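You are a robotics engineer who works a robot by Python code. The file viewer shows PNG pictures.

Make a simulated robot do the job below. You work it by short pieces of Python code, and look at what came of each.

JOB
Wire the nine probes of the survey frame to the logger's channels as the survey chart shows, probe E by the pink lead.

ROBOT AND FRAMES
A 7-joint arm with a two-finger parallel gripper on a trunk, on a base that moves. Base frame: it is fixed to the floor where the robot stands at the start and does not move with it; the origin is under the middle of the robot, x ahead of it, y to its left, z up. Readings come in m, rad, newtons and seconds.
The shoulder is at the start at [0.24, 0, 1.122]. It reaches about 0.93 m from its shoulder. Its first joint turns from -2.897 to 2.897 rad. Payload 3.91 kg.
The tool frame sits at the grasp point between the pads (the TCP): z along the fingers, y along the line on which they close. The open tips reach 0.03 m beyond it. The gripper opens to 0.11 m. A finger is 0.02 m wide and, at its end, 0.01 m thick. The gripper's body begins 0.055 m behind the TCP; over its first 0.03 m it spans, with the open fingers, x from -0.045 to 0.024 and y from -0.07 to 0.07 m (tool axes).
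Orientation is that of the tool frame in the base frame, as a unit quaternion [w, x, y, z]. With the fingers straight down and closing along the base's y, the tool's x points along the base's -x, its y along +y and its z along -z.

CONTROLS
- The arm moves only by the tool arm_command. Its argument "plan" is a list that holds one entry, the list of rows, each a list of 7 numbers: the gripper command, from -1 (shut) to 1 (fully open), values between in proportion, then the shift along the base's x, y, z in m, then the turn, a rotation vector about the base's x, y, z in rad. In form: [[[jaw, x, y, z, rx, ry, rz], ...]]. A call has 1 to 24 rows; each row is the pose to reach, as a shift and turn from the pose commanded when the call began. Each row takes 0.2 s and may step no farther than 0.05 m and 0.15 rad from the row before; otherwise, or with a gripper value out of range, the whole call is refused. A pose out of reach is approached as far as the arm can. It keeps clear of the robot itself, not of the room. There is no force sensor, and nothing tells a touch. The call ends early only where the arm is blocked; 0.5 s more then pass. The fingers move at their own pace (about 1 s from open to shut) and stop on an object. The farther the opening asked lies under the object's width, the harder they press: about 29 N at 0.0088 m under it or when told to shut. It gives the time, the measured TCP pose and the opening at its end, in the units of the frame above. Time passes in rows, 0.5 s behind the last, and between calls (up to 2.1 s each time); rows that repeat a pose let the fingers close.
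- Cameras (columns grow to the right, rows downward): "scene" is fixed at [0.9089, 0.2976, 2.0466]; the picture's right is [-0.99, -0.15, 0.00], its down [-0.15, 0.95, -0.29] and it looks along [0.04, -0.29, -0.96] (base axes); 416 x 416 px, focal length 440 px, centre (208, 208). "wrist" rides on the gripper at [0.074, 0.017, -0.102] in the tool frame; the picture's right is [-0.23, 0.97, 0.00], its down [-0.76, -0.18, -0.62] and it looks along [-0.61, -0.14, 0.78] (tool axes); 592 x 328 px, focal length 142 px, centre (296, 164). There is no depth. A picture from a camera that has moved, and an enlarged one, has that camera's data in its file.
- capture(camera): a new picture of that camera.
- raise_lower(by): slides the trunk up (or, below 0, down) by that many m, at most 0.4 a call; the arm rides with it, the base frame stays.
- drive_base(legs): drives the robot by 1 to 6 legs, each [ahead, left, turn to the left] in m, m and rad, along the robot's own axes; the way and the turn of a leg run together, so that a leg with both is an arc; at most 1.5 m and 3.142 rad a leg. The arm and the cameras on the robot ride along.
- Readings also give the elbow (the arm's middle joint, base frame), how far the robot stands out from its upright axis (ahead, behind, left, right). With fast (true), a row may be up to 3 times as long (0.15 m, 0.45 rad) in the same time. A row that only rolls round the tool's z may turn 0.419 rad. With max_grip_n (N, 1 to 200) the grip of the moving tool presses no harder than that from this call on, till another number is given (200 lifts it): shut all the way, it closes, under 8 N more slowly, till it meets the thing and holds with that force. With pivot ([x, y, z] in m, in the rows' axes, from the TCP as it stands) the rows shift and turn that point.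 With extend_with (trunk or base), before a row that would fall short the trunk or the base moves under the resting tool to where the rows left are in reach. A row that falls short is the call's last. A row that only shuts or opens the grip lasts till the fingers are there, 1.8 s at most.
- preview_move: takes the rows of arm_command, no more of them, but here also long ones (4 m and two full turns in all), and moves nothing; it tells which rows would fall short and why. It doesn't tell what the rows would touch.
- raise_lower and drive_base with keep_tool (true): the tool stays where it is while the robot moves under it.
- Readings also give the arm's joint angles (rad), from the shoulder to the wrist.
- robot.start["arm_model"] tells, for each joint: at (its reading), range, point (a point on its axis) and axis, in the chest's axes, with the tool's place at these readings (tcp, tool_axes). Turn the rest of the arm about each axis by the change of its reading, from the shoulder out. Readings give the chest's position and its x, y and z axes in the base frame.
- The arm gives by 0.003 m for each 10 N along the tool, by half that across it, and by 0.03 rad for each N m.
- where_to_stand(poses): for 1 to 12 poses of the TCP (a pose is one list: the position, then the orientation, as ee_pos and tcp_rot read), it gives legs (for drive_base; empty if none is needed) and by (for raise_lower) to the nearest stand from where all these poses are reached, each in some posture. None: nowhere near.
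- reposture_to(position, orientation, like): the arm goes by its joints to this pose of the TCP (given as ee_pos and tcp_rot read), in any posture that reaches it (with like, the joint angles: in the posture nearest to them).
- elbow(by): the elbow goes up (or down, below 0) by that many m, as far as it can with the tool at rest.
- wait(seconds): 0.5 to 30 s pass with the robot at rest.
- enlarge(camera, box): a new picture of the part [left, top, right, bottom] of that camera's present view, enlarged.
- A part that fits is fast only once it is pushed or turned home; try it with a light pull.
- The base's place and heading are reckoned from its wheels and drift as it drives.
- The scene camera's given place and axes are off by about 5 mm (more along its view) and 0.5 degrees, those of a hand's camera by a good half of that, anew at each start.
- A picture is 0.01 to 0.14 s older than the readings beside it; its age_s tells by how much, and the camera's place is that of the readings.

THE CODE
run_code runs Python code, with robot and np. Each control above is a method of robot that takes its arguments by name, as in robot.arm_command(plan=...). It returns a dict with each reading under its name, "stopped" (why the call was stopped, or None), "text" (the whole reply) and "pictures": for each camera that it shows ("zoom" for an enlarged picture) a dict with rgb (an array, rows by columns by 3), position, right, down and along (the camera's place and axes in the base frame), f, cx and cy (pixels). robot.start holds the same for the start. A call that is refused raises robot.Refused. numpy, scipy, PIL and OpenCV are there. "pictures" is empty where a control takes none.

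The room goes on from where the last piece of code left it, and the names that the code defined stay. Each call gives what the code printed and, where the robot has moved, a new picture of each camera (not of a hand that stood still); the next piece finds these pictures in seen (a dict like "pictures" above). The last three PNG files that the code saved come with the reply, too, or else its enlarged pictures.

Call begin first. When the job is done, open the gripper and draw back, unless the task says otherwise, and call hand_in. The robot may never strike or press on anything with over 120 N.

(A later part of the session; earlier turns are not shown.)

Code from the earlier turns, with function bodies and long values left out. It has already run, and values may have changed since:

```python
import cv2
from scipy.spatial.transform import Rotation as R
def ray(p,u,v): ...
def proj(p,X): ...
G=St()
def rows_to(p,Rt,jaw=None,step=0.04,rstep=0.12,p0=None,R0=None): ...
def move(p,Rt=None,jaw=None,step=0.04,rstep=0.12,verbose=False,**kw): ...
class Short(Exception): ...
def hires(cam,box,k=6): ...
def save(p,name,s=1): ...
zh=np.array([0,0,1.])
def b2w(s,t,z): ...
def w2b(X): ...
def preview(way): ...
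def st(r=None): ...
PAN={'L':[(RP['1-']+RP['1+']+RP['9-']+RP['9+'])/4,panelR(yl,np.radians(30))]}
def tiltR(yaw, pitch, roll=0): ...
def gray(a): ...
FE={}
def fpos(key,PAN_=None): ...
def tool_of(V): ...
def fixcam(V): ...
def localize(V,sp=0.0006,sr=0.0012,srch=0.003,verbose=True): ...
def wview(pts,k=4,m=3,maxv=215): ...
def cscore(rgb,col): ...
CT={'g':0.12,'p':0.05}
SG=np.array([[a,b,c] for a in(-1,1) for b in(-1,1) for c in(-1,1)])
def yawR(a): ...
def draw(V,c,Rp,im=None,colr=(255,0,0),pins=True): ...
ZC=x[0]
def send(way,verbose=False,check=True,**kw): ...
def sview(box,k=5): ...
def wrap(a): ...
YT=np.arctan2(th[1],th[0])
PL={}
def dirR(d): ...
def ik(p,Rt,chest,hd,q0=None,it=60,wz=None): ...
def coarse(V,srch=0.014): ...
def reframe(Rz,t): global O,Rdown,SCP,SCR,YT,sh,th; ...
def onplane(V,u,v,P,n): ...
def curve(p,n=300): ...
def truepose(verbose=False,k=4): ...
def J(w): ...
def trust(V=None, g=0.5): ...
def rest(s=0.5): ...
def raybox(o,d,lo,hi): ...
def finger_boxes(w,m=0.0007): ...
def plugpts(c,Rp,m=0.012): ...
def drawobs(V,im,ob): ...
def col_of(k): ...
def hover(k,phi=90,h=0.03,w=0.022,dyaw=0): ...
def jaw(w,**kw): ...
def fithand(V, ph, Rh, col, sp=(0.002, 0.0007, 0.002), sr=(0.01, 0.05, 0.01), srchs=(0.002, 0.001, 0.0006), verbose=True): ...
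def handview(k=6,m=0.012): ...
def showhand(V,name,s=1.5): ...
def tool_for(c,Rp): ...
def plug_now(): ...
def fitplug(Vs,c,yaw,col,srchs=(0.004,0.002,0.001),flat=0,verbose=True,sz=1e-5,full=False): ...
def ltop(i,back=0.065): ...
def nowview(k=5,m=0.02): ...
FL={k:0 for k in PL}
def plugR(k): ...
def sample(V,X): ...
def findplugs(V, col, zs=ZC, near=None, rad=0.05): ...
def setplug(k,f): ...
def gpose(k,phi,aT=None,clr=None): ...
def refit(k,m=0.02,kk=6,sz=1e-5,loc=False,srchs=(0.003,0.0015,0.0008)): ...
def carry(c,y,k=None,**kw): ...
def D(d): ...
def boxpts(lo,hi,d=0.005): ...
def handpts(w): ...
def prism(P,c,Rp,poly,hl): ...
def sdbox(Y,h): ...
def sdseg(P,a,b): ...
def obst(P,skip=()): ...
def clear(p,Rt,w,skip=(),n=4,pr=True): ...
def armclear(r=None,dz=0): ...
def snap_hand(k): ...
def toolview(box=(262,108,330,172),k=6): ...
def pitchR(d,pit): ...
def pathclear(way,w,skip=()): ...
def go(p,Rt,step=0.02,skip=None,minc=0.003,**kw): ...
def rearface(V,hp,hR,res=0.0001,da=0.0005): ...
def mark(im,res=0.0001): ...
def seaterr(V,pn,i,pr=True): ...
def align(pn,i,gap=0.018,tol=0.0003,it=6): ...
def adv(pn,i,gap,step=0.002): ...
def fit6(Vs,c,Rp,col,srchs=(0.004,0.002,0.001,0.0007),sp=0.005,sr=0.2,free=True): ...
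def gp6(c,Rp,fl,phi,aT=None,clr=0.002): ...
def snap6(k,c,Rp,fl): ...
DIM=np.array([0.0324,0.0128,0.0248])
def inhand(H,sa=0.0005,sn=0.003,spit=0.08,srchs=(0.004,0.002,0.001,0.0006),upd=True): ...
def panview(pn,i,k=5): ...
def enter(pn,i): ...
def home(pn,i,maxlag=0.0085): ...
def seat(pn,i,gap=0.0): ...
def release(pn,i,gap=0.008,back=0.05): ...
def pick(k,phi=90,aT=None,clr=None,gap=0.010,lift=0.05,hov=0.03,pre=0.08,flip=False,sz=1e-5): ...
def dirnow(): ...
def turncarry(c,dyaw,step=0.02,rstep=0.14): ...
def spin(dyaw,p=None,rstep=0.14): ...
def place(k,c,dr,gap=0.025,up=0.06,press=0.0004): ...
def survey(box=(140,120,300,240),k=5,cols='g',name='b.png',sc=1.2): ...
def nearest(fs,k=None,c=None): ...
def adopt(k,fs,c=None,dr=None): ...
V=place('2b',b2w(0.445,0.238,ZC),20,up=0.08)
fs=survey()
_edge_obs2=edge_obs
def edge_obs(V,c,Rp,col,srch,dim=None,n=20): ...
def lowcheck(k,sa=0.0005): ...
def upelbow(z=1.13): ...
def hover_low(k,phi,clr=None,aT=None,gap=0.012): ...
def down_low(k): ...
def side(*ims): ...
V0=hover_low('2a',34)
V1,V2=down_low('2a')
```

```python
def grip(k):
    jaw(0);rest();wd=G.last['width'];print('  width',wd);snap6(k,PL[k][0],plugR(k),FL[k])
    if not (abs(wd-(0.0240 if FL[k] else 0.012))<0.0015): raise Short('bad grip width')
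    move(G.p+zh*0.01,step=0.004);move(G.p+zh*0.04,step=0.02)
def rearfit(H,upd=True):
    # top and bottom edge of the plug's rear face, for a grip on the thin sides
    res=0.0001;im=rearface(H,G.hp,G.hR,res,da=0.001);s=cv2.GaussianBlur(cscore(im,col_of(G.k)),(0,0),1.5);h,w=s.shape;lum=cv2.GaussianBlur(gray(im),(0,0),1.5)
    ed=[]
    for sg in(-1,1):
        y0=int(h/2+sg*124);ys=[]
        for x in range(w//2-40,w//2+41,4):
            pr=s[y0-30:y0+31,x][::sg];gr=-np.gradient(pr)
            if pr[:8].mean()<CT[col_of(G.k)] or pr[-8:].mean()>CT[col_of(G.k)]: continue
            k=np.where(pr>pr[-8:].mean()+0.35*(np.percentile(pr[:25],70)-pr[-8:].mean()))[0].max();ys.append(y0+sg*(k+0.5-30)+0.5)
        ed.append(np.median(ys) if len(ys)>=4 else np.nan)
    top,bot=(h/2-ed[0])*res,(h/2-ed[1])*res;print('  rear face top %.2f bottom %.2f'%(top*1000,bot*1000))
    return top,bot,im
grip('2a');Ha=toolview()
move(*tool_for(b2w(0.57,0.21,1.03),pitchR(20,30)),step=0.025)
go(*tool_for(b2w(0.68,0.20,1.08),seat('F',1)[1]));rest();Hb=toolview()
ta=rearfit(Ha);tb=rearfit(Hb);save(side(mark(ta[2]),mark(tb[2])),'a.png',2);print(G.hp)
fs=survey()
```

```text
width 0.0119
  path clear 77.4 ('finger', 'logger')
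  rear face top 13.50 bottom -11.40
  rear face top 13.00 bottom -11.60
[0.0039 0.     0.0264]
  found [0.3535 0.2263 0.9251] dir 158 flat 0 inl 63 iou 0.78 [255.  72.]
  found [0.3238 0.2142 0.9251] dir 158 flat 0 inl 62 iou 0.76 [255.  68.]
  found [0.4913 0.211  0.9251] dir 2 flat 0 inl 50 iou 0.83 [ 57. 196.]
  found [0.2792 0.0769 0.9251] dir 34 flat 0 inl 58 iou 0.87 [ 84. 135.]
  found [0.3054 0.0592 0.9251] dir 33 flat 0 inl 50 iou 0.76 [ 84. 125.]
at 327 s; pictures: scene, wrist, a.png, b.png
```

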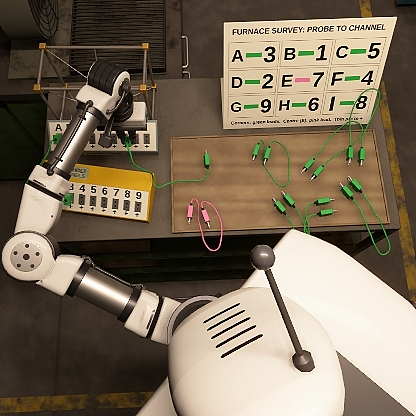

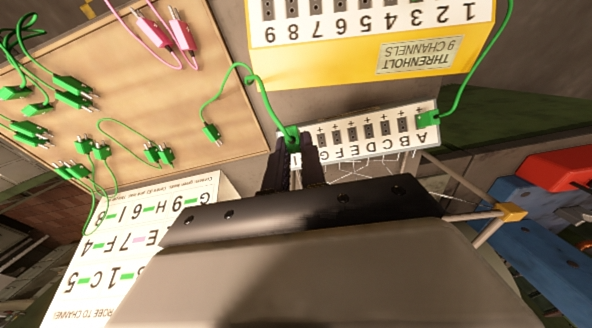

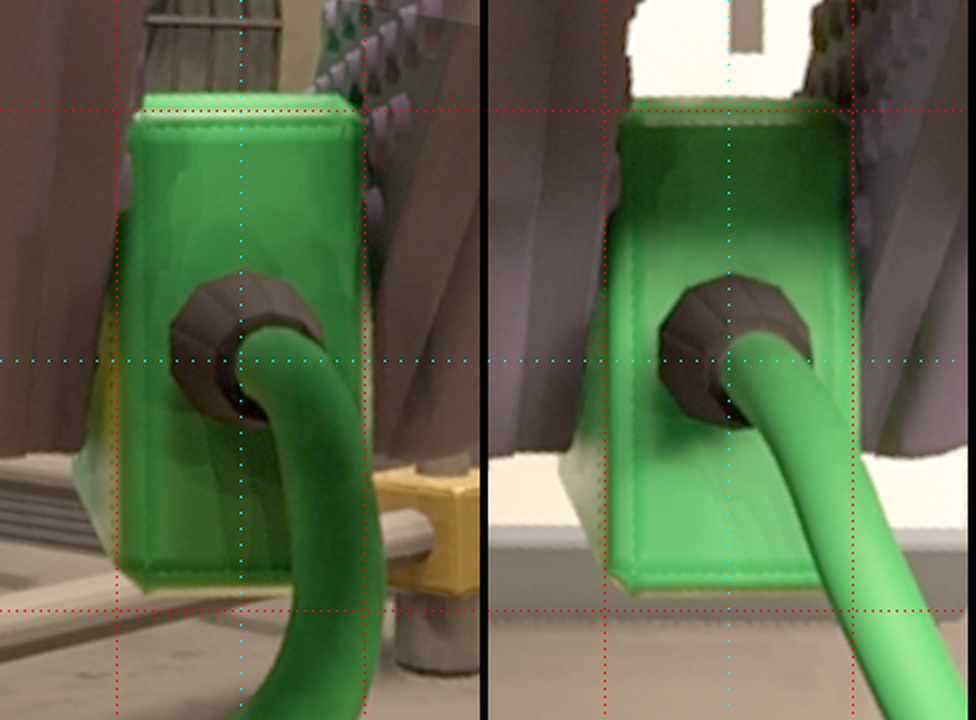

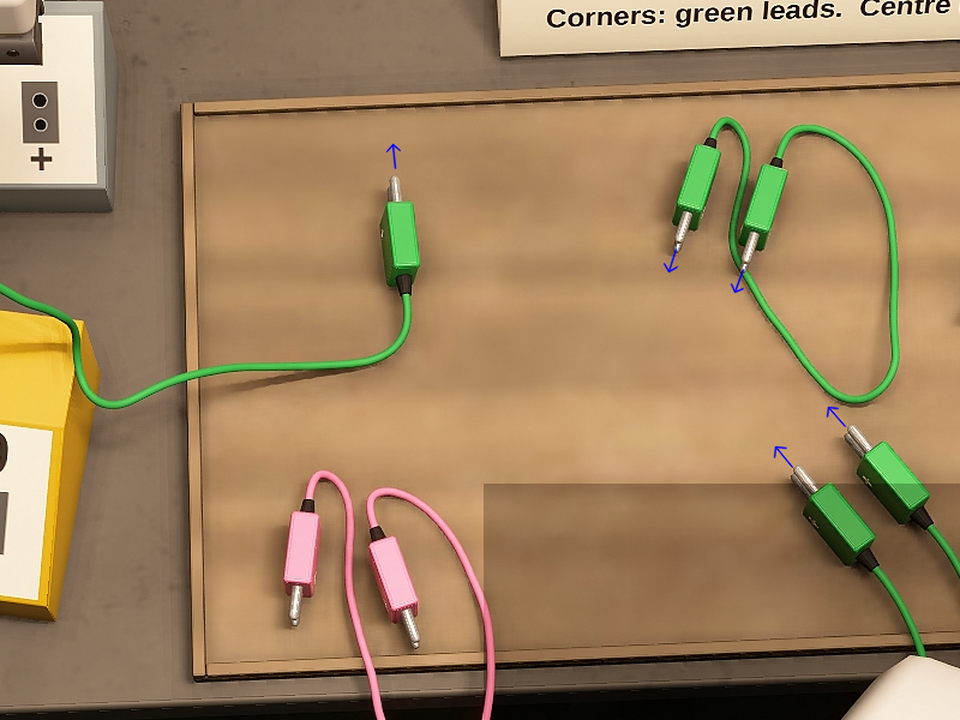

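```python
G.hp=G.hp+G.hR.apply([0,0,0.0008])
go(*tool_for(*seat('F',6,0.05)),step=0.012);rest();fs=survey((90,120,250,240),name='a.png')
go(*tool_for(*seat('F',1,0.05)),step=0.01);rest();fs=survey((60,120,230,240),name='b.png')
```

```text
path clear 33.5 ('body', 'frame')
  found [0.7334 0.2781 0.9251] dir -161 flat 0 inl 29 iou 0.58 [213.  11.]
  found [0.4947 0.2055 0.9251] dir 2 flat 0 inl 63 iou 0.82 [108. 253.]
  path clear 16.3 ('finger', '1a')
  found [0.566  0.2113 0.9251] dir -28 flat 0 inl 27 iou 0.7 [ 48. 157.]
  found [0.8734 0.1182 0.9191] dir -62 flat -1 inl 24 iou 0.65 [139. 232.]
at 333 s; pictures: scene, wrist, a.png, b.png
```

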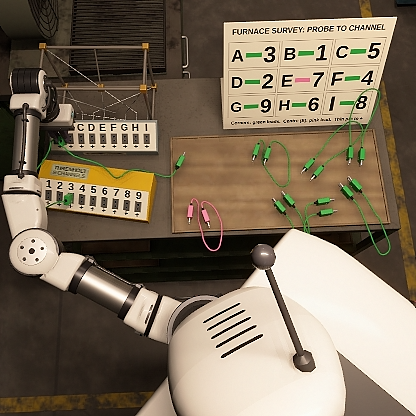

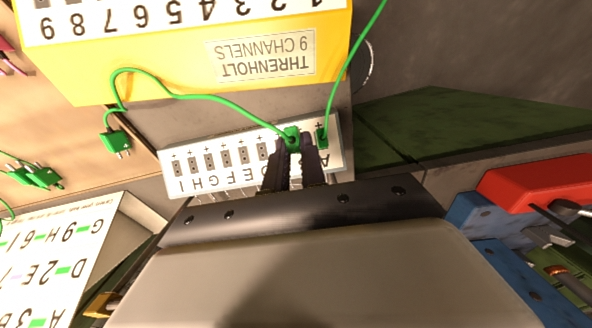

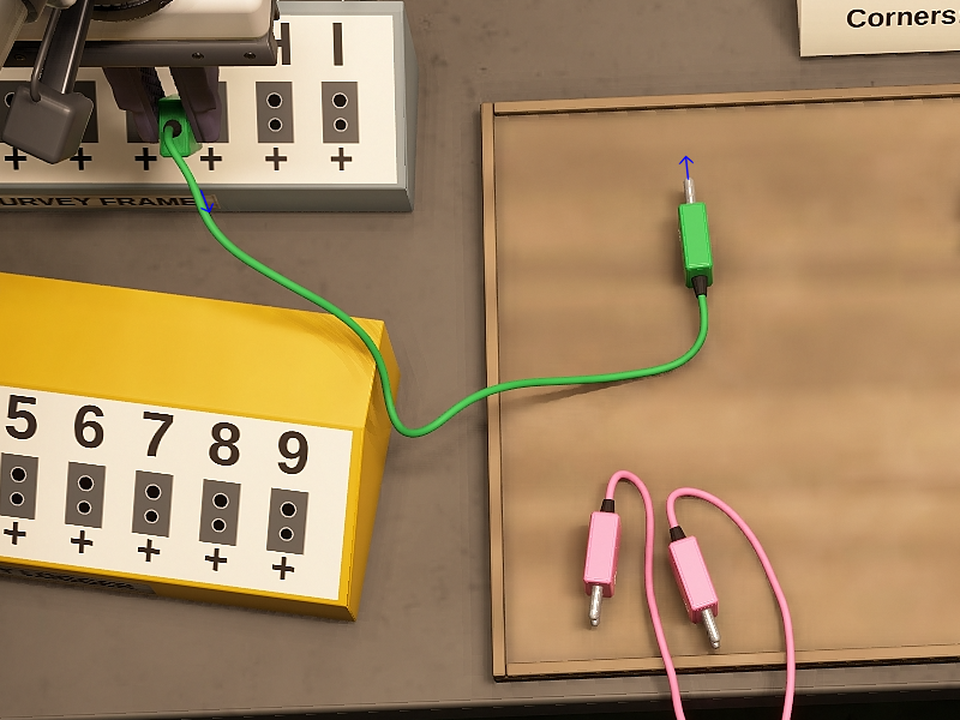

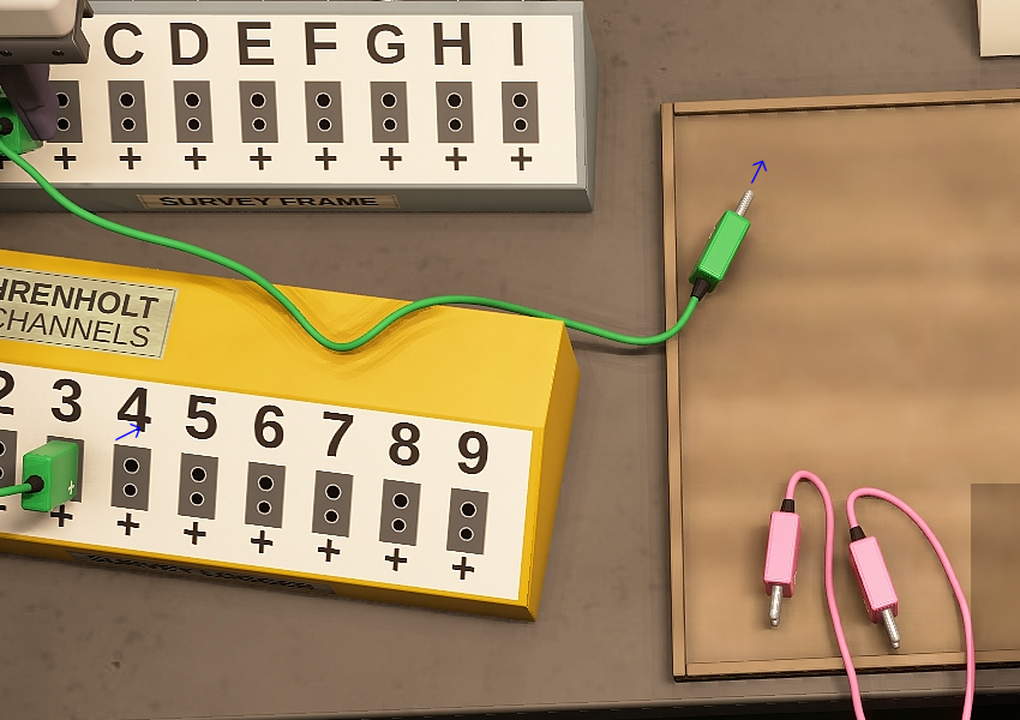

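```python
def insert(pn,i,pre=0.035):
    clear(*tool_for(*seat(pn,i)),0.012,(G.k,),n=3)
    go(*tool_for(*seat(pn,i,pre)),step=0.01,minc=0.001);rest();V=panview(pn,i);seaterr(V,pn,i);trust(V,1.0)
    V=align(pn,i);p,Rt=tool_of(V);save(draw(V,p+Rt.apply(G.hp),Rt*G.hR),'c.png')
    if not enter(pn,i):
        move(*tool_for(*seat(pn,i,0.02)),step=0.004);raise Short('did not enter')
    return home(pn,i)
print(insert('F',1));clear(G.p,G.R,0.019,(G.k,))
H=toolview();print(rearfit(H)[:2])
```

```text
clear [(5.4, 'finger', 'fpanel'), (5.4, 'finger', '1a'), (10.3, 'body', 'frame')]
  path clear 10.6 ('finger', '1a')
  gap 34.95 tip y -0.45 u -0.35 rot [-0.19  0.06  0.51] true-cmd [ 0.07 -0.85 -0.29] n 15
  gap 19.04 tip y 0.47 u 0.20 rot [ 0.01 -0.06 -0.1 ] true-cmd [-1.06  0.56  0.15] n 16
  gap 18.12 tip y 0.52 u -0.34 rot [ 0.02  0.03 -0.07] true-cmd [-0.11  0.58 -0.31] n 16
  gap 17.39 tip y 0.43 u 0.44 rot [ 0.01 -0.02 -0.12] true-cmd [0.61 0.53 0.42] n 16
  gap 18.56 tip y -0.54 u 0.02 rot [-0.01  0.02 -0.17] true-cmd [-0.56 -0.39  0.03] n 16
  gap 17.68 tip y -0.52 u -0.52 rot [ 0.01 -0.01 -0.14] true-cmd [ 0.32 -0.4  -0.53] n 16
  gap 18.37 tip y 0.37 u 0.32 rot [0.24 0.05 0.34] true-cmd [-0.35 -0.    0.36] n 16
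 cmd 14.0  gap 13.71 tip y -0.17 u 0.71 rot [ 0.03  0.04 -0.17] true-cmd [ 0.3  -0.03  0.75] n 16
 cmd 11.5  gap 12.62 tip y 0.10 u 0.02 rot [-0.08  0.25 -0.31] true-cmd [-1.04  0.4   0.24] n 16
 cmd 9.0  gap 10.24 tip y -0.14 u -0.07 rot [-0.01  0.1  -0.1 ] true-cmd [-1.21 -0.05  0.01] n 16
 cmd 6.0  gap 7.03 tip y -0.16 u -0.08 rot [-0.03  0.2  -0.09] true-cmd [-0.97 -0.07  0.1 ] n 16
 cmd 3.0  gap 5.73 tip y -0.14 u -0.08 rot [-0.03  0.26 -0.08] true-cmd [-2.65 -0.06  0.15] n 16
 cmd 0.0  gap 4.48 tip y -0.16 u -0.08 rot [-0.01  0.23 -0.09] true-cmd [-4.41 -0.08  0.12] n 17
 cmd -3.0  gap 0.28 tip y -0.11 u -0.08 rot [-0.03  0.5  -0.1 ] true-cmd [-3.13 -0.02  0.36] n 18
 cmd -4.5  gap -0.17 tip y -0.17 u -0.07 rot [-0.04  0.48 -0.25] true-cmd [-4.18  0.07  0.36] n 18
 cmd -6.0  gap -0.13 tip y -0.13 u -0.05 rot [-0.05  0.44 -0.19] true-cmd [-5.73  0.05  0.34] n 18
 cmd 1.4  gap 0.06 tip y -0.08 u -0.01 rot [ 0.02  0.2  -0.09] true-cmd [ 1.37 -0.01  0.17] n 18
  home at -0.13, holds: True
 cmd -4.1  gap 0.04 tip y -0.08 u -0.02 rot [-0.08  0.4  -0.21] true-cmd [-4.05  0.13  0.33] n 17
(np.float64(-0.00013366650138571816), np.True_)
  clear [(3.9, 'finger', '1a'), (4.9, 'finger', 'fpanel'), (10.6, 'body', 'frame'), (16.3, 'flange', 'frame')]
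  rear face top 12.40 bottom -12.40
(np.float64(0.012400000000000001), np.float64(-0.012400000000000001))
at 349 s; pictures: scene, wrist, c.png
```

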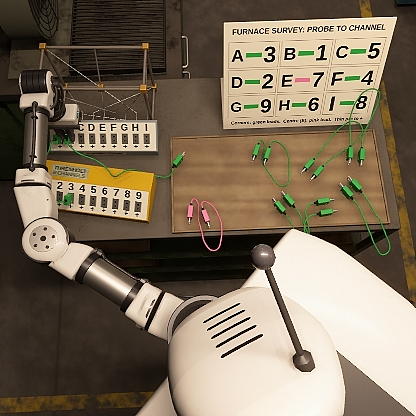

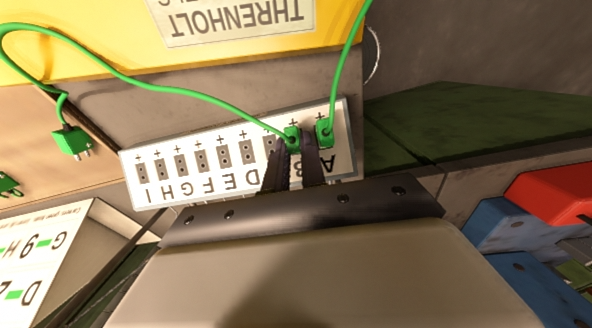

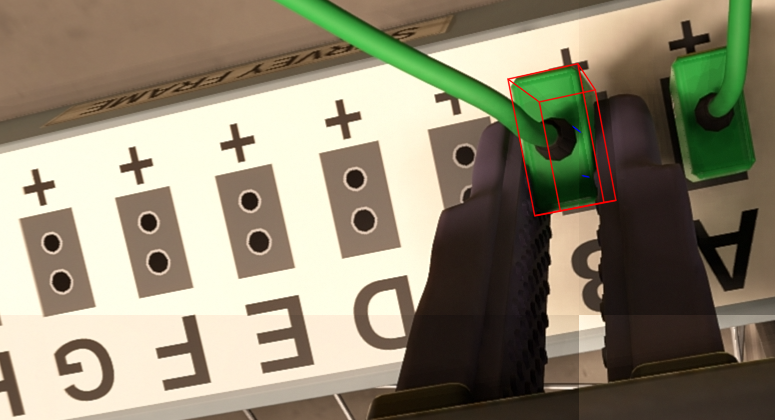

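```python
def align(pn,i,gap=0.018,tol=0.0005,it=6):
    for j in range(it):
        move(*tool_for(*seat(pn,i,gap)),step=0.008);V=panview(pn,i)
        if V['n']<5: raise Short('few features')
        g,e,rv,lag=seaterr(V,pn,i)
        if np.linalg.norm(e)<tol and abs(rv).max()<0.5: trust(V,0.3);break
        trust(V,0.7 if j==0 else 0.5)
    return V
release('F',1,gap=0.007,back=0.06)
go(b2w(0.76,0.17,1.14),tiltR(0,0),skip=());rest()
Sx=sview([155,135,205,185],6);fs=findplugs(Sx,'g');adopt('2b',fs,c=b2w(0.566,0.211,ZC),dr=-28)
move(b2w(0.64,0.17,1.08),tiltR(-10,0));move(b2w(0.585,0.19,1.01),tiltR(-28,10));rest();Wa=wview(plugpts(PL['2b'][0],plugR('2b'),0.02),6);trust(Wa)
move(b2w(0.55,0.21,1.01),tiltR(50,15));rest();Wb=wview(plugpts(PL['2b'][0],plugR('2b'),0.02),6);trust(Wb)
c2,R2=fit6([Sx,Wa,Wb],PL['2b'][0],plugR('2b'),'g');save(side(Sx['im'],Wa['im'],Wb['im']),'a.png',1.3)
for phi in(42,46,50,54):
    print(phi);clear(*gp6(c2,R2,0,phi,clr=0.004),0.025,('2b',));p3,R3=gp6(*seat('L',0),0,phi,clr=0.004);clear(p3,R3,0.02,('2b',))
```

```text
path clear 3.4 ('finger', '1a')
  path clear 9.5 ('finger', '1a')
  path clear 35.2 ('finger', '2a')
  found [0.5719 0.2093 0.9251] dir -39 flat 0 inl 57 iou 0.88 [ 97. 150.]
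2b [0.5719 0.2093 0.9251] -39 0
fit6 [0.5719 0.2091 0.9249] dir -39.4 pitch -0.2 u.z 1.000 y.z 0.001 inl 185 of 185 sd [0.31 0.3  0.4 ] [0.17 0.25 0.13]
42
  clear [(-28.0, 'cam', 'logger'), (-3.6, 'body', 'logger'), (-0.8, 'finger', 'rim'), (4.0, 'finger', 'tray')]
  clear [(4.7, 'finger', 'logger'), (27.1, 'finger', '1b'), (53.2, 'finger', 'bench'), (57.7, 'body', '1b')]
46
  clear [(-20.1, 'cam', 'logger'), (-0.7, 'finger', 'rim'), (-0.4, 'body', 'logger'), (4.0, 'finger', 'tray')]
  clear [(4.7, 'finger', 'logger'), (27.2, 'finger', '1b'), (52.7, 'finger', 'bench'), (59.1, 'body', '1b')]
50
  clear [(-11.6, 'cam', 'logger'), (-0.7, 'finger', 'rim'), (3.9, 'finger', 'tray'), (4.7, 'body', 'logger')]
  clear [(4.7, 'finger', 'logger'), (27.3, 'finger', '1b'), (52.2, 'finger', 'bench'), (55.0, 'body', 'logger')]
54
  clear [(-3.8, 'cam', 'logger'), (-0.8, 'finger', 'rim'), (3.9, 'finger', 'tray'), (9.6, 'finger', 'bench')]
  clear [(4.7, 'finger', 'logger'), (27.3, 'finger', '1b'), (49.9, 'body', 'logger'), (51.6, 'finger', 'bench')]
at 361 s; pictures: scene, wrist, a.png
```

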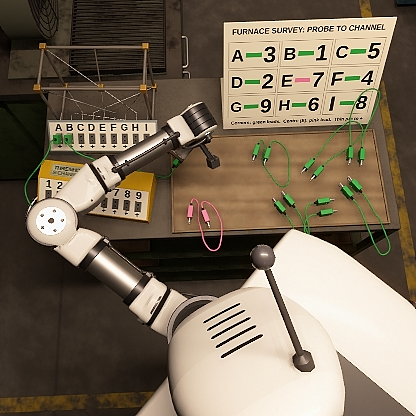

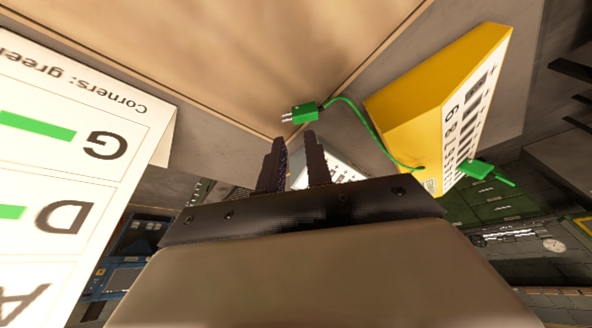

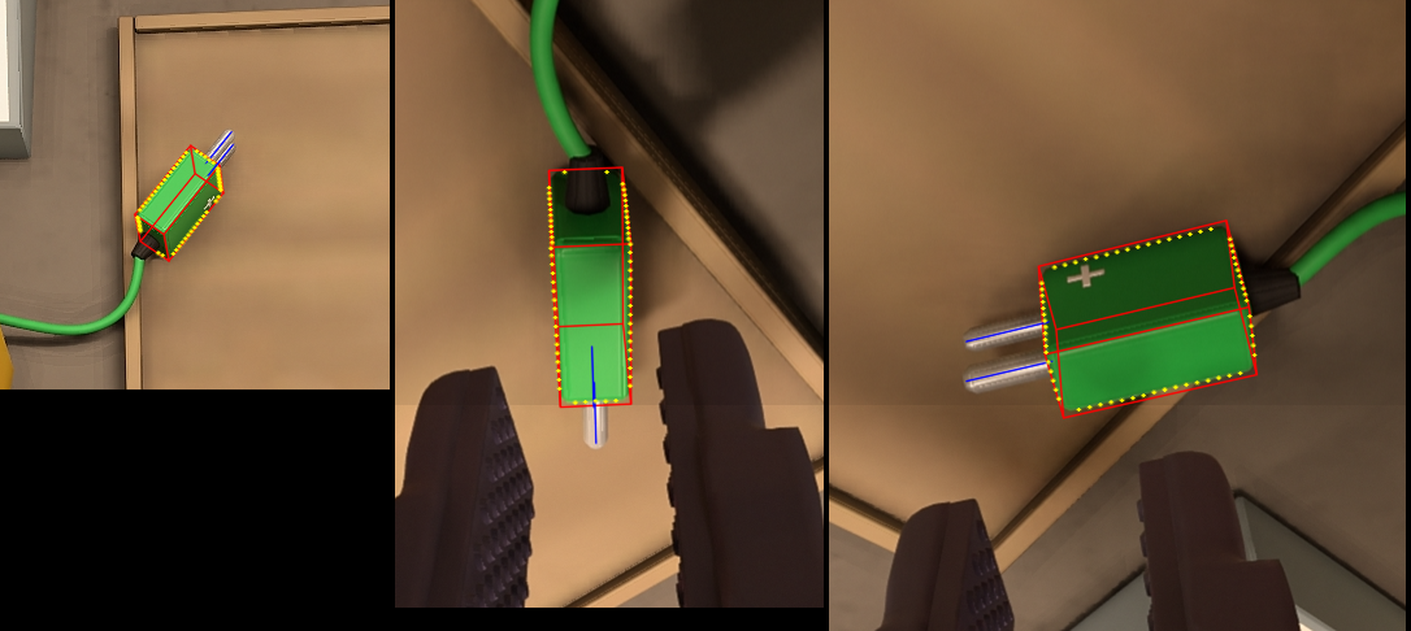

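```python
PL['2b']=(np.array([c2[0],c2[1],ZC]),np.arctan2(*R2.apply([1,0,0])[1::-1]))
def ikc(p,Rt,q0=None):
    ch=np.array(G.last['chest position']);hd=np.arctan2(G.last['chest axes'][0][1],G.last['chest axes'][0][0])
    q,e,el=ik(p,Rt,ch,hd,q0 if q0 is not None else [-0.6,1.9,1.5,1.6,-1.8,-1.7,0.2]);print('   ik',np.round(q,2),round(e,4),np.round(w2b(el),2))
for phi in(55,57,60):
    print(phi);clear(*gpose('2b',phi,clr=0.008),0.024,('2b',));p3,R3=gp6(*seat('L',0),0,phi,clr=0.008);clear(p3,R3,0.02,('2b',));ikc(p3,R3);ikc(*gp6(*seat('L',0,0.05),0,phi,clr=0.008))
p3,R3=gp6(*seat('L',0,0.05),0,57,clr=0.008);m_=b2w(0.75,0.15,1.1)
w=rows_to(m_,tiltR(0,0),step=0.1,rstep=0.3);w+=rows_to(p3,R3,p0=m_,R0=tiltR(0,0),step=0.06,rstep=0.2);w+=rows_to(*gp6(*seat('L',0,0),0,57,clr=0.008),p0=p3,R0=R3);print(preview(w))
```

```text
55
  clear [(2.7, 'cam', 'logger'), (3.3, 'finger', 'rim'), (8.1, 'finger', 'tray'), (13.8, 'finger', 'bench')]
  clear [(4.7, 'finger', 'logger'), (28.3, 'finger', '1b'), (50.5, 'body', 'logger'), (53.4, 'finger', 'bench')]
   ik [-0.52  1.79  1.79  1.35 -1.74 -1.83  0.22] 0.0 [ 0.86 -0.14  1.23]
   ik [-0.6   1.85  1.74  1.42 -1.78 -1.88  0.23] 0.0 [ 0.86 -0.17  1.25]
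57
  clear [(3.3, 'finger', 'rim'), (7.0, 'cam', 'logger'), (8.1, 'finger', 'tray'), (13.8, 'finger', 'bench')]
  clear [(4.7, 'finger', 'logger'), (28.4, 'finger', '1b'), (47.8, 'body', 'logger'), (53.1, 'finger', 'bench')]
   ik [-0.5   1.79  1.81  1.33 -1.74 -1.86  0.23] 0.0 [ 0.85 -0.13  1.23]
   ik [-0.58  1.86  1.76  1.4  -1.78 -1.9   0.24] 0.0 [ 0.86 -0.16  1.25]
60
  clear [(3.3, 'finger', 'rim'), (8.1, 'finger', 'tray'), (13.0, 'cam', 'logger'), (13.8, 'finger', 'bench')]
  clear [(4.7, 'finger', 'logger'), (28.5, 'finger', '1b'), (43.5, 'body', 'logger'), (52.7, 'finger', 'bench')]
   ik [-0.46  1.79  1.84  1.29 -1.74 -1.89  0.23] 0.0 [ 0.85 -0.12  1.23]
   ik [-0.54  1.86  1.79  1.37 -1.78 -1.94  0.24] 0.0 [ 0.85 -0.15  1.25]
every row is in reach
at 361 s; pictures: scene, wrist
```

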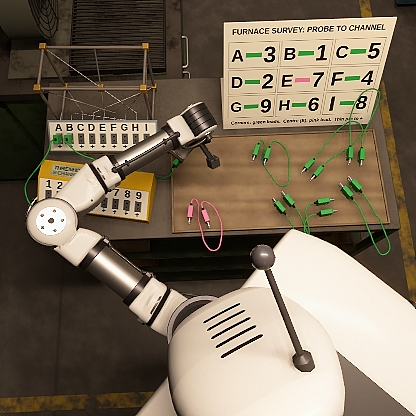

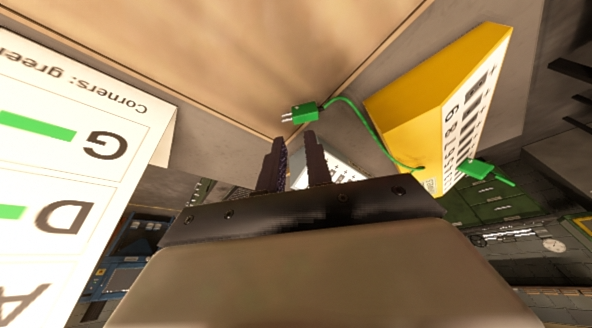

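```python
_edge_obs3=edge_obs
def edge_obs(V,c,Rp,col,srch,dim=None,n=20):
    ob=_edge_obs3(V,c,Rp,col,srch,dim,n)
    if V.get('cam')!='wrist' or not ob or np.linalg.norm(V['position'])<0.3: return ob
    dist=np.linalg.norm(c-V['position']);out=[]
    for o in ob:
        oo,d=ray(V,*o[2]);P=oo+np.linspace(0.01,dist-0.02,60)[:,None]*d
        if prism(P,*PAN['L'],[(-0.030,-0.06),(0.09,-0.06),(0.09,0.0235),(0.0407,0.0235),(-0.030,-0.0173)],0.15).min()>0.0015: out.append(o)
    return out
move(G.p+zh*0.04)
V0=hover_low('2b',57,clr=0.008,gap=0.011);V1,V2=down_low('2b');save(side(V0['im'],V1['im'],V2['im']),'a.png',1.3);st()
grip('2b');move(G.p+zh*0.03);rest()
H=toolview((255,100,335,185));im=inhand(H,sa=0.0003,spit=0.01);save(im,'b.png',2);print(G.hp)
```

```text
clear [(3.3, 'finger', 'rim'), (7.0, 'cam', 'logger'), (8.1, 'finger', 'tray'), (13.8, 'finger', 'bench')]
  path clear 73.4 ('finger', '2b')
  arm clear [(96, 'logger'), (132, '1b'), (157, 'bench')] elbow [ 0.8715 -0.1731  1.1923]
  path clear 33.3 ('finger', 'rim')
in hand: d mm [ 1.02 -0.45  0.19] deg [-0.05 -0.   -0.1 ] n 37 inl 37
  arm clear [(97, 'logger'), (139, '1b'), (158, 'frame')] elbow [ 0.8718 -0.1744  1.1615]
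  path clear 13.3 ('finger', 'rim')
in hand: d mm [-0.13  0.28 -0.28] deg [ 0.01  0.01 -0.11] n 27 inl 27
  path clear 3.4 ('finger', 'rim')
in hand: d mm [-0.09 -0.58 -1.04] deg [-0.    0.    0.13] n 10 inl 10
tcp b [0.5789 0.1988 0.9511] elbow b [ 0.8748 -0.1725  1.1454] q [-0.616, 1.538, 1.655, 2.176, -1.449, -0.948, -0.093] w 0.024 chest z 1.1589
  width 0.0118
in hand: d mm [ 0.01  0.32 -0.86] deg [-0.05 -0.05 -0.23] n 18 inl 18
[0.0034 0.0003 0.0299]
at 376 s; pictures: scene, wrist, a.png, b.png
```

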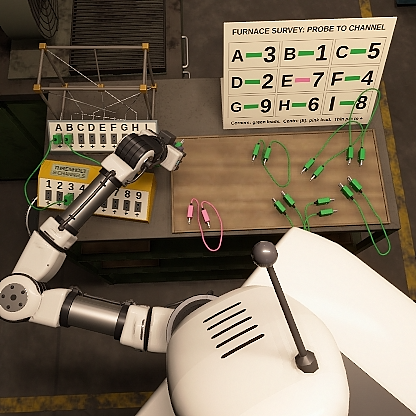

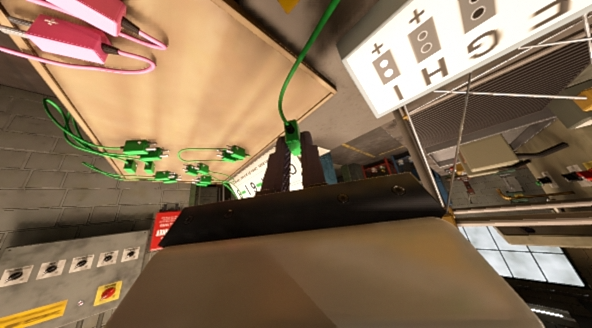

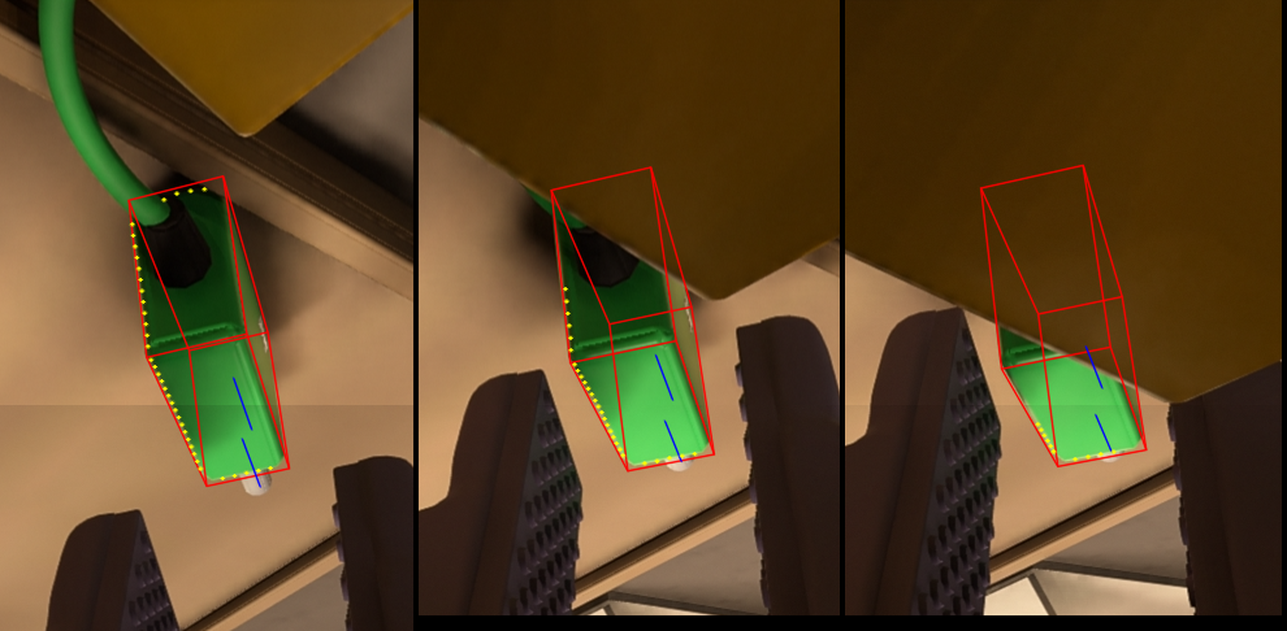

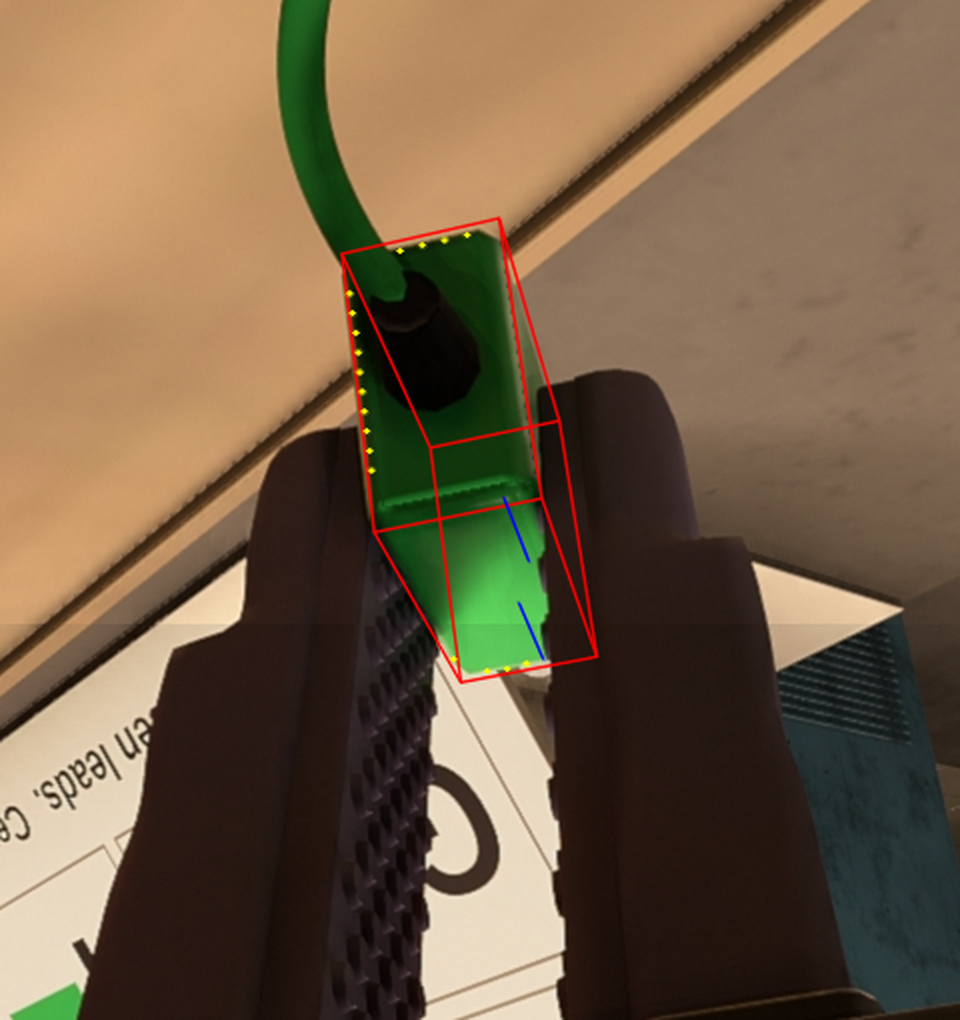

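```python
def square():
    fl=FL[G.k];Rv=G.hR*R.from_rotvec([-fl*np.pi/2,0,0]);a=Rv.apply([1,0,0]);a[1]=0;a/=np.linalg.norm(a);l=np.array([0,1.,0])*np.sign(Rv.apply([0,1,0])[1])
    G.hR=R.from_matrix(np.array([a,l,np.cross(a,l)]).T)*R.from_rotvec([fl*np.pi/2,0,0]);G.hp[1]=0
square()
def above(pn,i,gap=0.05,du=0.015,dy=0):
    c,Rs=seat(pn,i,gap);return tool_for(c+Rs.apply([0,dy,du]),Rs)
go(*tool_for(b2w(0.70,0.15,1.09),pitchR(-20,25)),step=0.03)
go(*tool_for(b2w(0.85,0.14,1.08),pitchR(-11,45)),step=0.03)
go(*above('L',0),step=0.02);rest();st()
V=panview('L',0);seaterr(V,'L',0);trust(V,1.0)
save(fixcam(hires('wrist',[180,20,420,200],4)),'a.png',1.2);save(sview([10,110,170,250],5),'b.png',1.2)
```

```text
path clear 62.5 ('finger', 'logger')
  path clear 98.4 ('finger', '1b')
  path clear 44.5 ('finger', '1b')
tcp b [0.9155 0.1167 1.0433] elbow b [ 0.8538 -0.1525  1.2646] q [-0.539, 1.857, 1.785, 1.36, -1.791, -1.888, 0.246] w 0.0117 chest z 1.1708
  gap 50.76 tip y -0.14 u 14.73 rot [-0.01 -0.15 -0.24] true-cmd [-0.83  0.05 -0.39] n 10
at 382 s; pictures: scene, wrist, a.png, b.png
```

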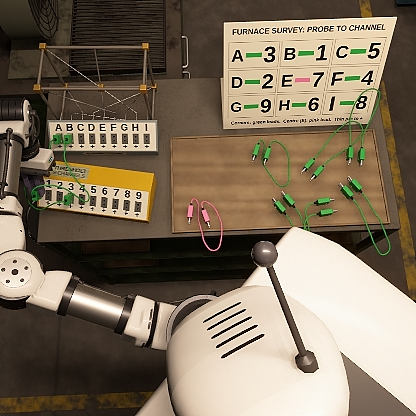

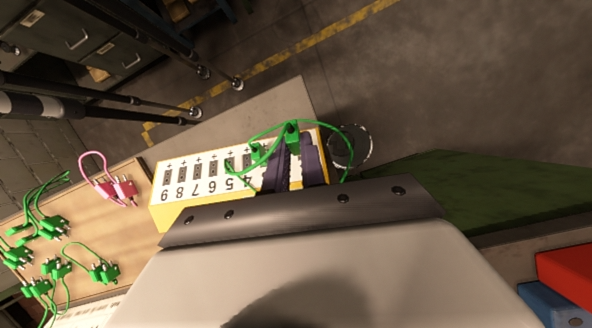

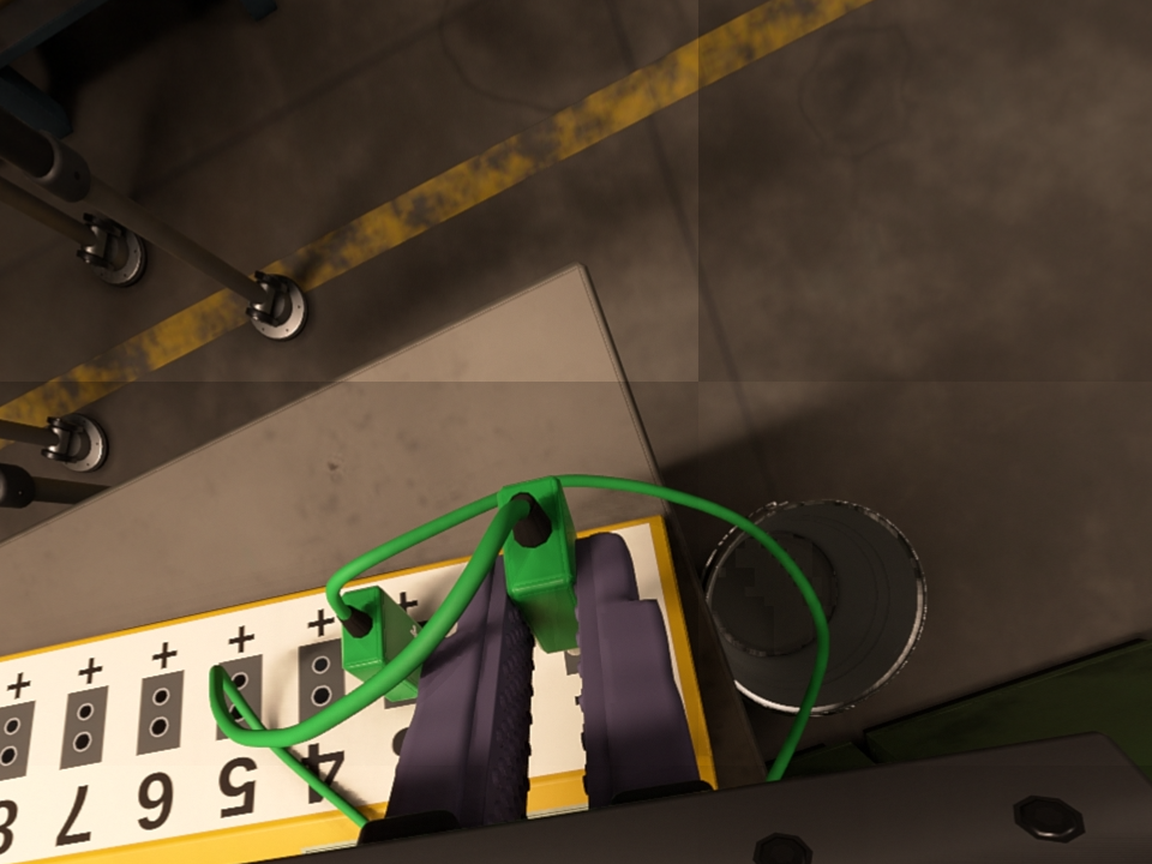

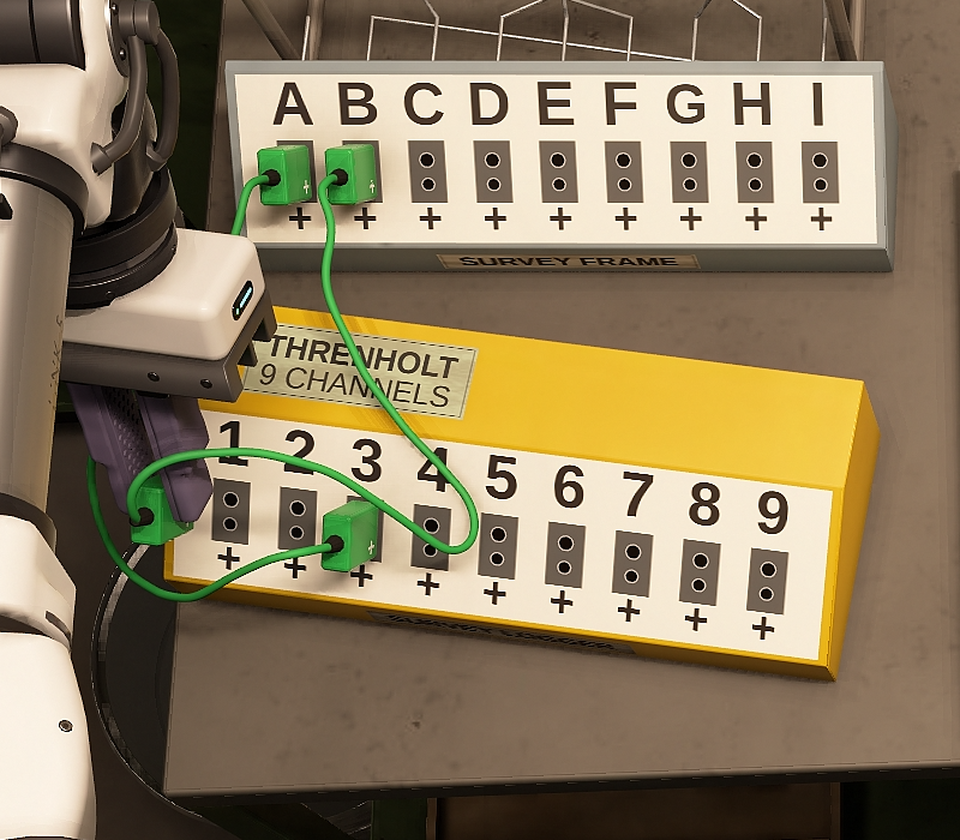

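```python
Rs=seat('L',0)[1];Rq=pitchR(-11,45)
go(*tool_for(b2w(0.93,0.12,1.07),Rq),step=0.02)
go(*tool_for(b2w(1.06,0.08,1.07),Rq),step=0.02);rest();save(sview([0,110,160,250],4),'a.png',1.2)
go(*tool_for(b2w(0.97,0.08,1.07),Rq),step=0.02)
go(*above('L',0,0.06,0.015),step=0.015);rest();save(sview([0,110,160,250],4),'b.png',1.2)
save(fixcam(hires('wrist',[180,60,420,200],4)),'c.png',1.2)
```

```text
path clear 60.1 ('finger', '1b')
  path clear 99.6 ('finger', 'logger')
  path clear 115.4 ('finger', '1b')
  path clear 49.2 ('finger', '1b')
at 389 s; pictures: scene, wrist, a.png, b.png, c.png
```

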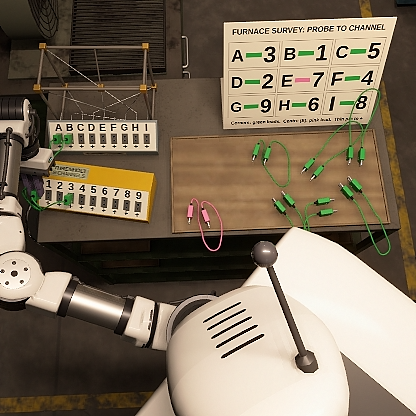

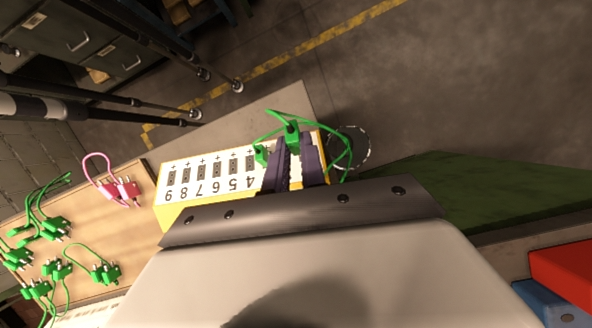

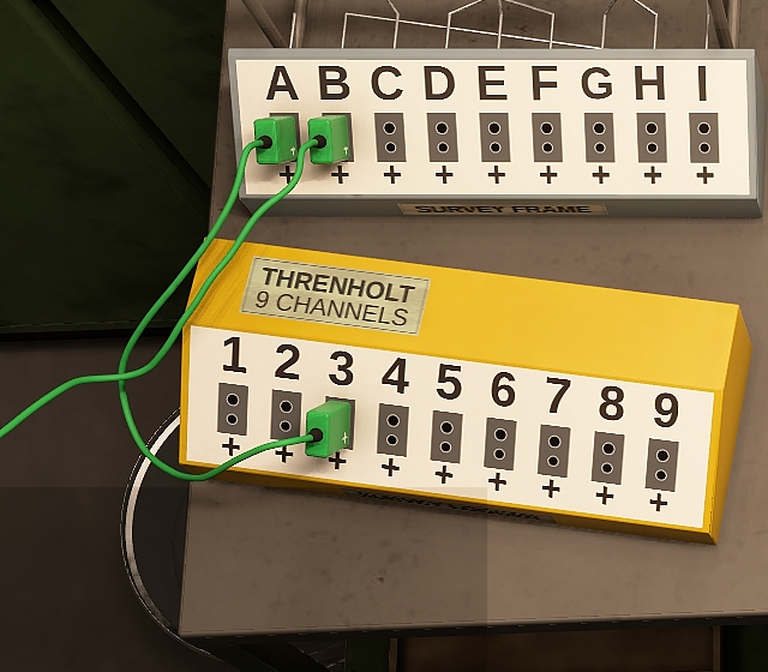

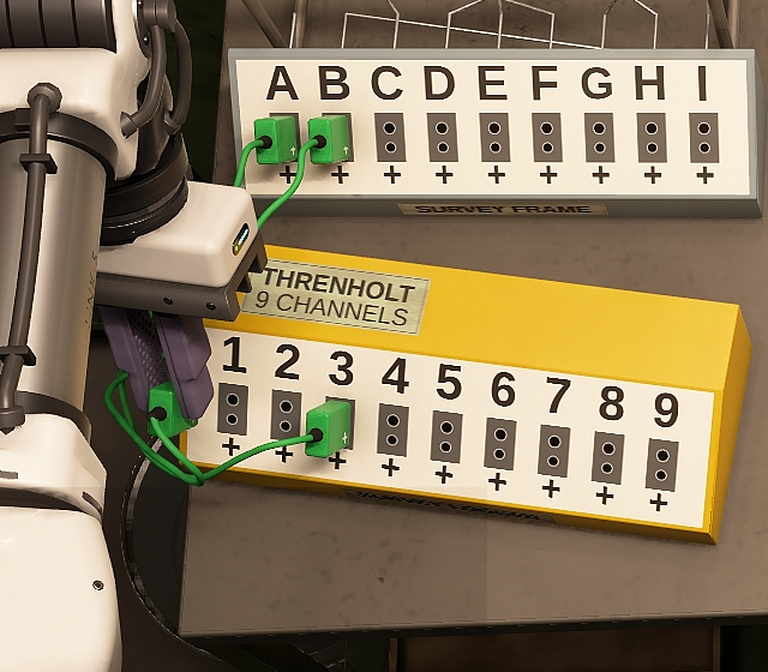

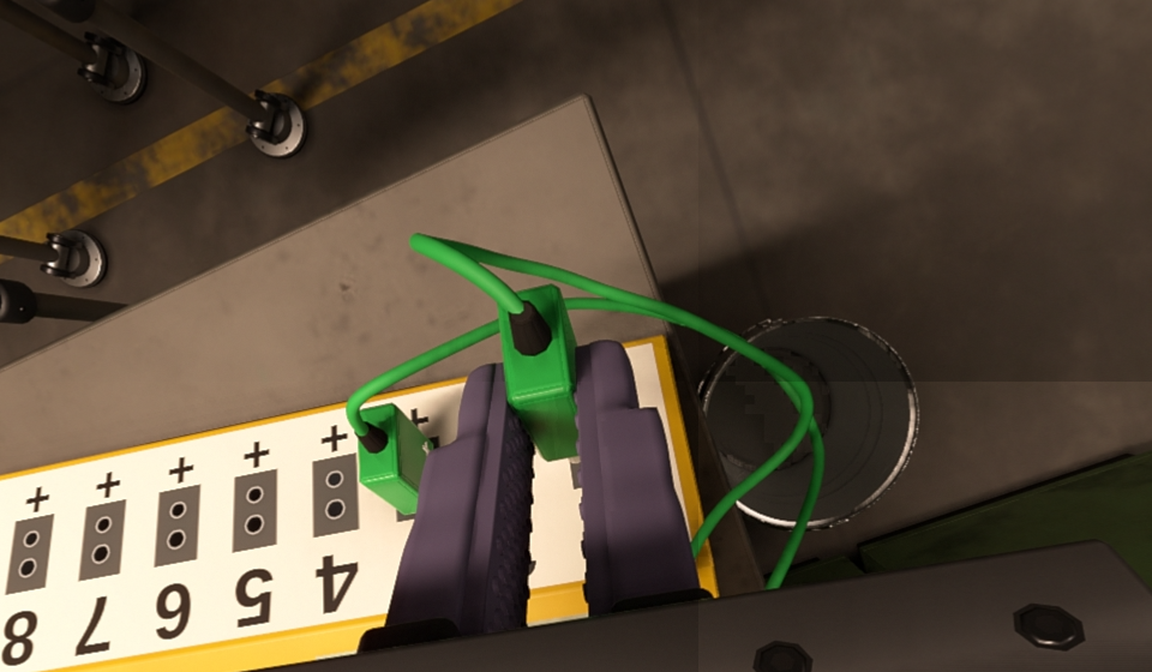

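```python
def panview(pn,i,k=5):
    w=robot.capture(camera='wrist')['pictures']['wrist'];X=np.array([fpos(q) for q in FE if abs(q[1]-i)<=(7 if q[0]==pn else 4)])
    X=X[(X-w['position'])@w['along']>0.03];uv=proj(w,X);ok=(uv[:,0]>120)&(uv[:,0]<470)&(uv[:,1]>20)&(uv[:,1]<205-(uv[:,0]-186)*0.145);uv=uv[ok]
    V=fixcam(hires('wrist',[uv[:,0].min()-10,uv[:,1].min()-10,uv[:,0].max()+10,uv[:,1].max()+10],k))
    V['n']=localize(V,sp=0.001,sr=0.001,verbose=False);return V
go(*above('L',0,0.035,0.006),step=0.01)
print(insert('L',0,pre=0.026))
H=toolview((255,100,335,185));save(draw(H,G.hp,G.hR),'a.png',1.5)
```

```text
path clear 38.1 ('finger', '1b')
  clear [(4.7, 'finger', 'logger'), (32.3, 'finger', '1b'), (47.8, 'body', 'logger')]
  path clear 30.7 ('finger', 'logger')
  gap 25.01 tip y -0.33 u 0.23 rot [0.27 0.33 0.29] true-cmd [ 1.15 -0.68  0.49] n 18
  gap 18.44 tip y 0.25 u 1.13 rot [-0.04 -0.2  -0.11] true-cmd [-0.54  0.35  0.97] n 18
  gap 17.86 tip y -1.12 u 0.73 rot [-0.02 -0.26 -0.12] true-cmd [ 0.02 -1.02  0.52] n 18
  gap 18.12 tip y -0.04 u 0.08 rot [-0.11  0.29 -0.16] true-cmd [0.02 0.13 0.3 ] n 18
 cmd 14.0  gap 14.69 tip y 0.30 u 0.54 rot [-0.05  0.25 -0.16] true-cmd [-0.57  0.45  0.74] n 18
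 cmd 11.5  gap 11.40 tip y 0.06 u -0.28 rot [-0.08  0.38 -0.22] true-cmd [0.28 0.27 0.02] n 19
 cmd 9.0  gap 9.89 tip y -0.03 u -0.32 rot [0.03 0.44 0.04] true-cmd [-0.68 -0.08  0.02] n 20
 cmd 6.0  gap 6.77 tip y -0.02 u -0.31 rot [-0.08  0.47 -0.16] true-cmd [-0.55  0.15  0.05] n 21
 cmd 3.0  gap 5.48 tip y -0.06 u -0.41 rot [-0.06  0.47 -0.13] true-cmd [-2.25  0.06 -0.05] n 21
 cmd 0.0  gap 4.41 tip y -0.00 u -0.37 rot [-0.1   0.62 -0.06] true-cmd [-4.11  0.09  0.11] n 21
 cmd -3.0  gap 0.88 tip y -0.02 u -0.31 rot [-0.12  0.62 -0.07] true-cmd [-3.59  0.1   0.17] n 21
 cmd -4.5  gap -0.28 tip y -0.07 u -0.37 rot [-0.12  0.54 -0.04] true-cmd [-3.96  0.02  0.05] n 20
 cmd -6.0  gap -0.31 tip y -0.03 u -0.36 rot [-0.14  0.58 -0.02] true-cmd [-5.42  0.05  0.08] n 21
 cmd 1.2  gap -0.22 tip y -0.07 u -0.32 rot [0.04 0.29 0.1 ] true-cmd [ 1.55 -0.16 -0.1 ] n 21
  home at -0.31, holds: True
 cmd -4.3  gap -0.29 tip y -0.04 u -0.33 rot [-0.1   0.55  0.  ] true-cmd [-3.76  0.    0.1 ] n 21
(np.float64(-0.0003110900250077659), np.True_)
at 401 s; pictures: scene, wrist, c.png, a.png
```

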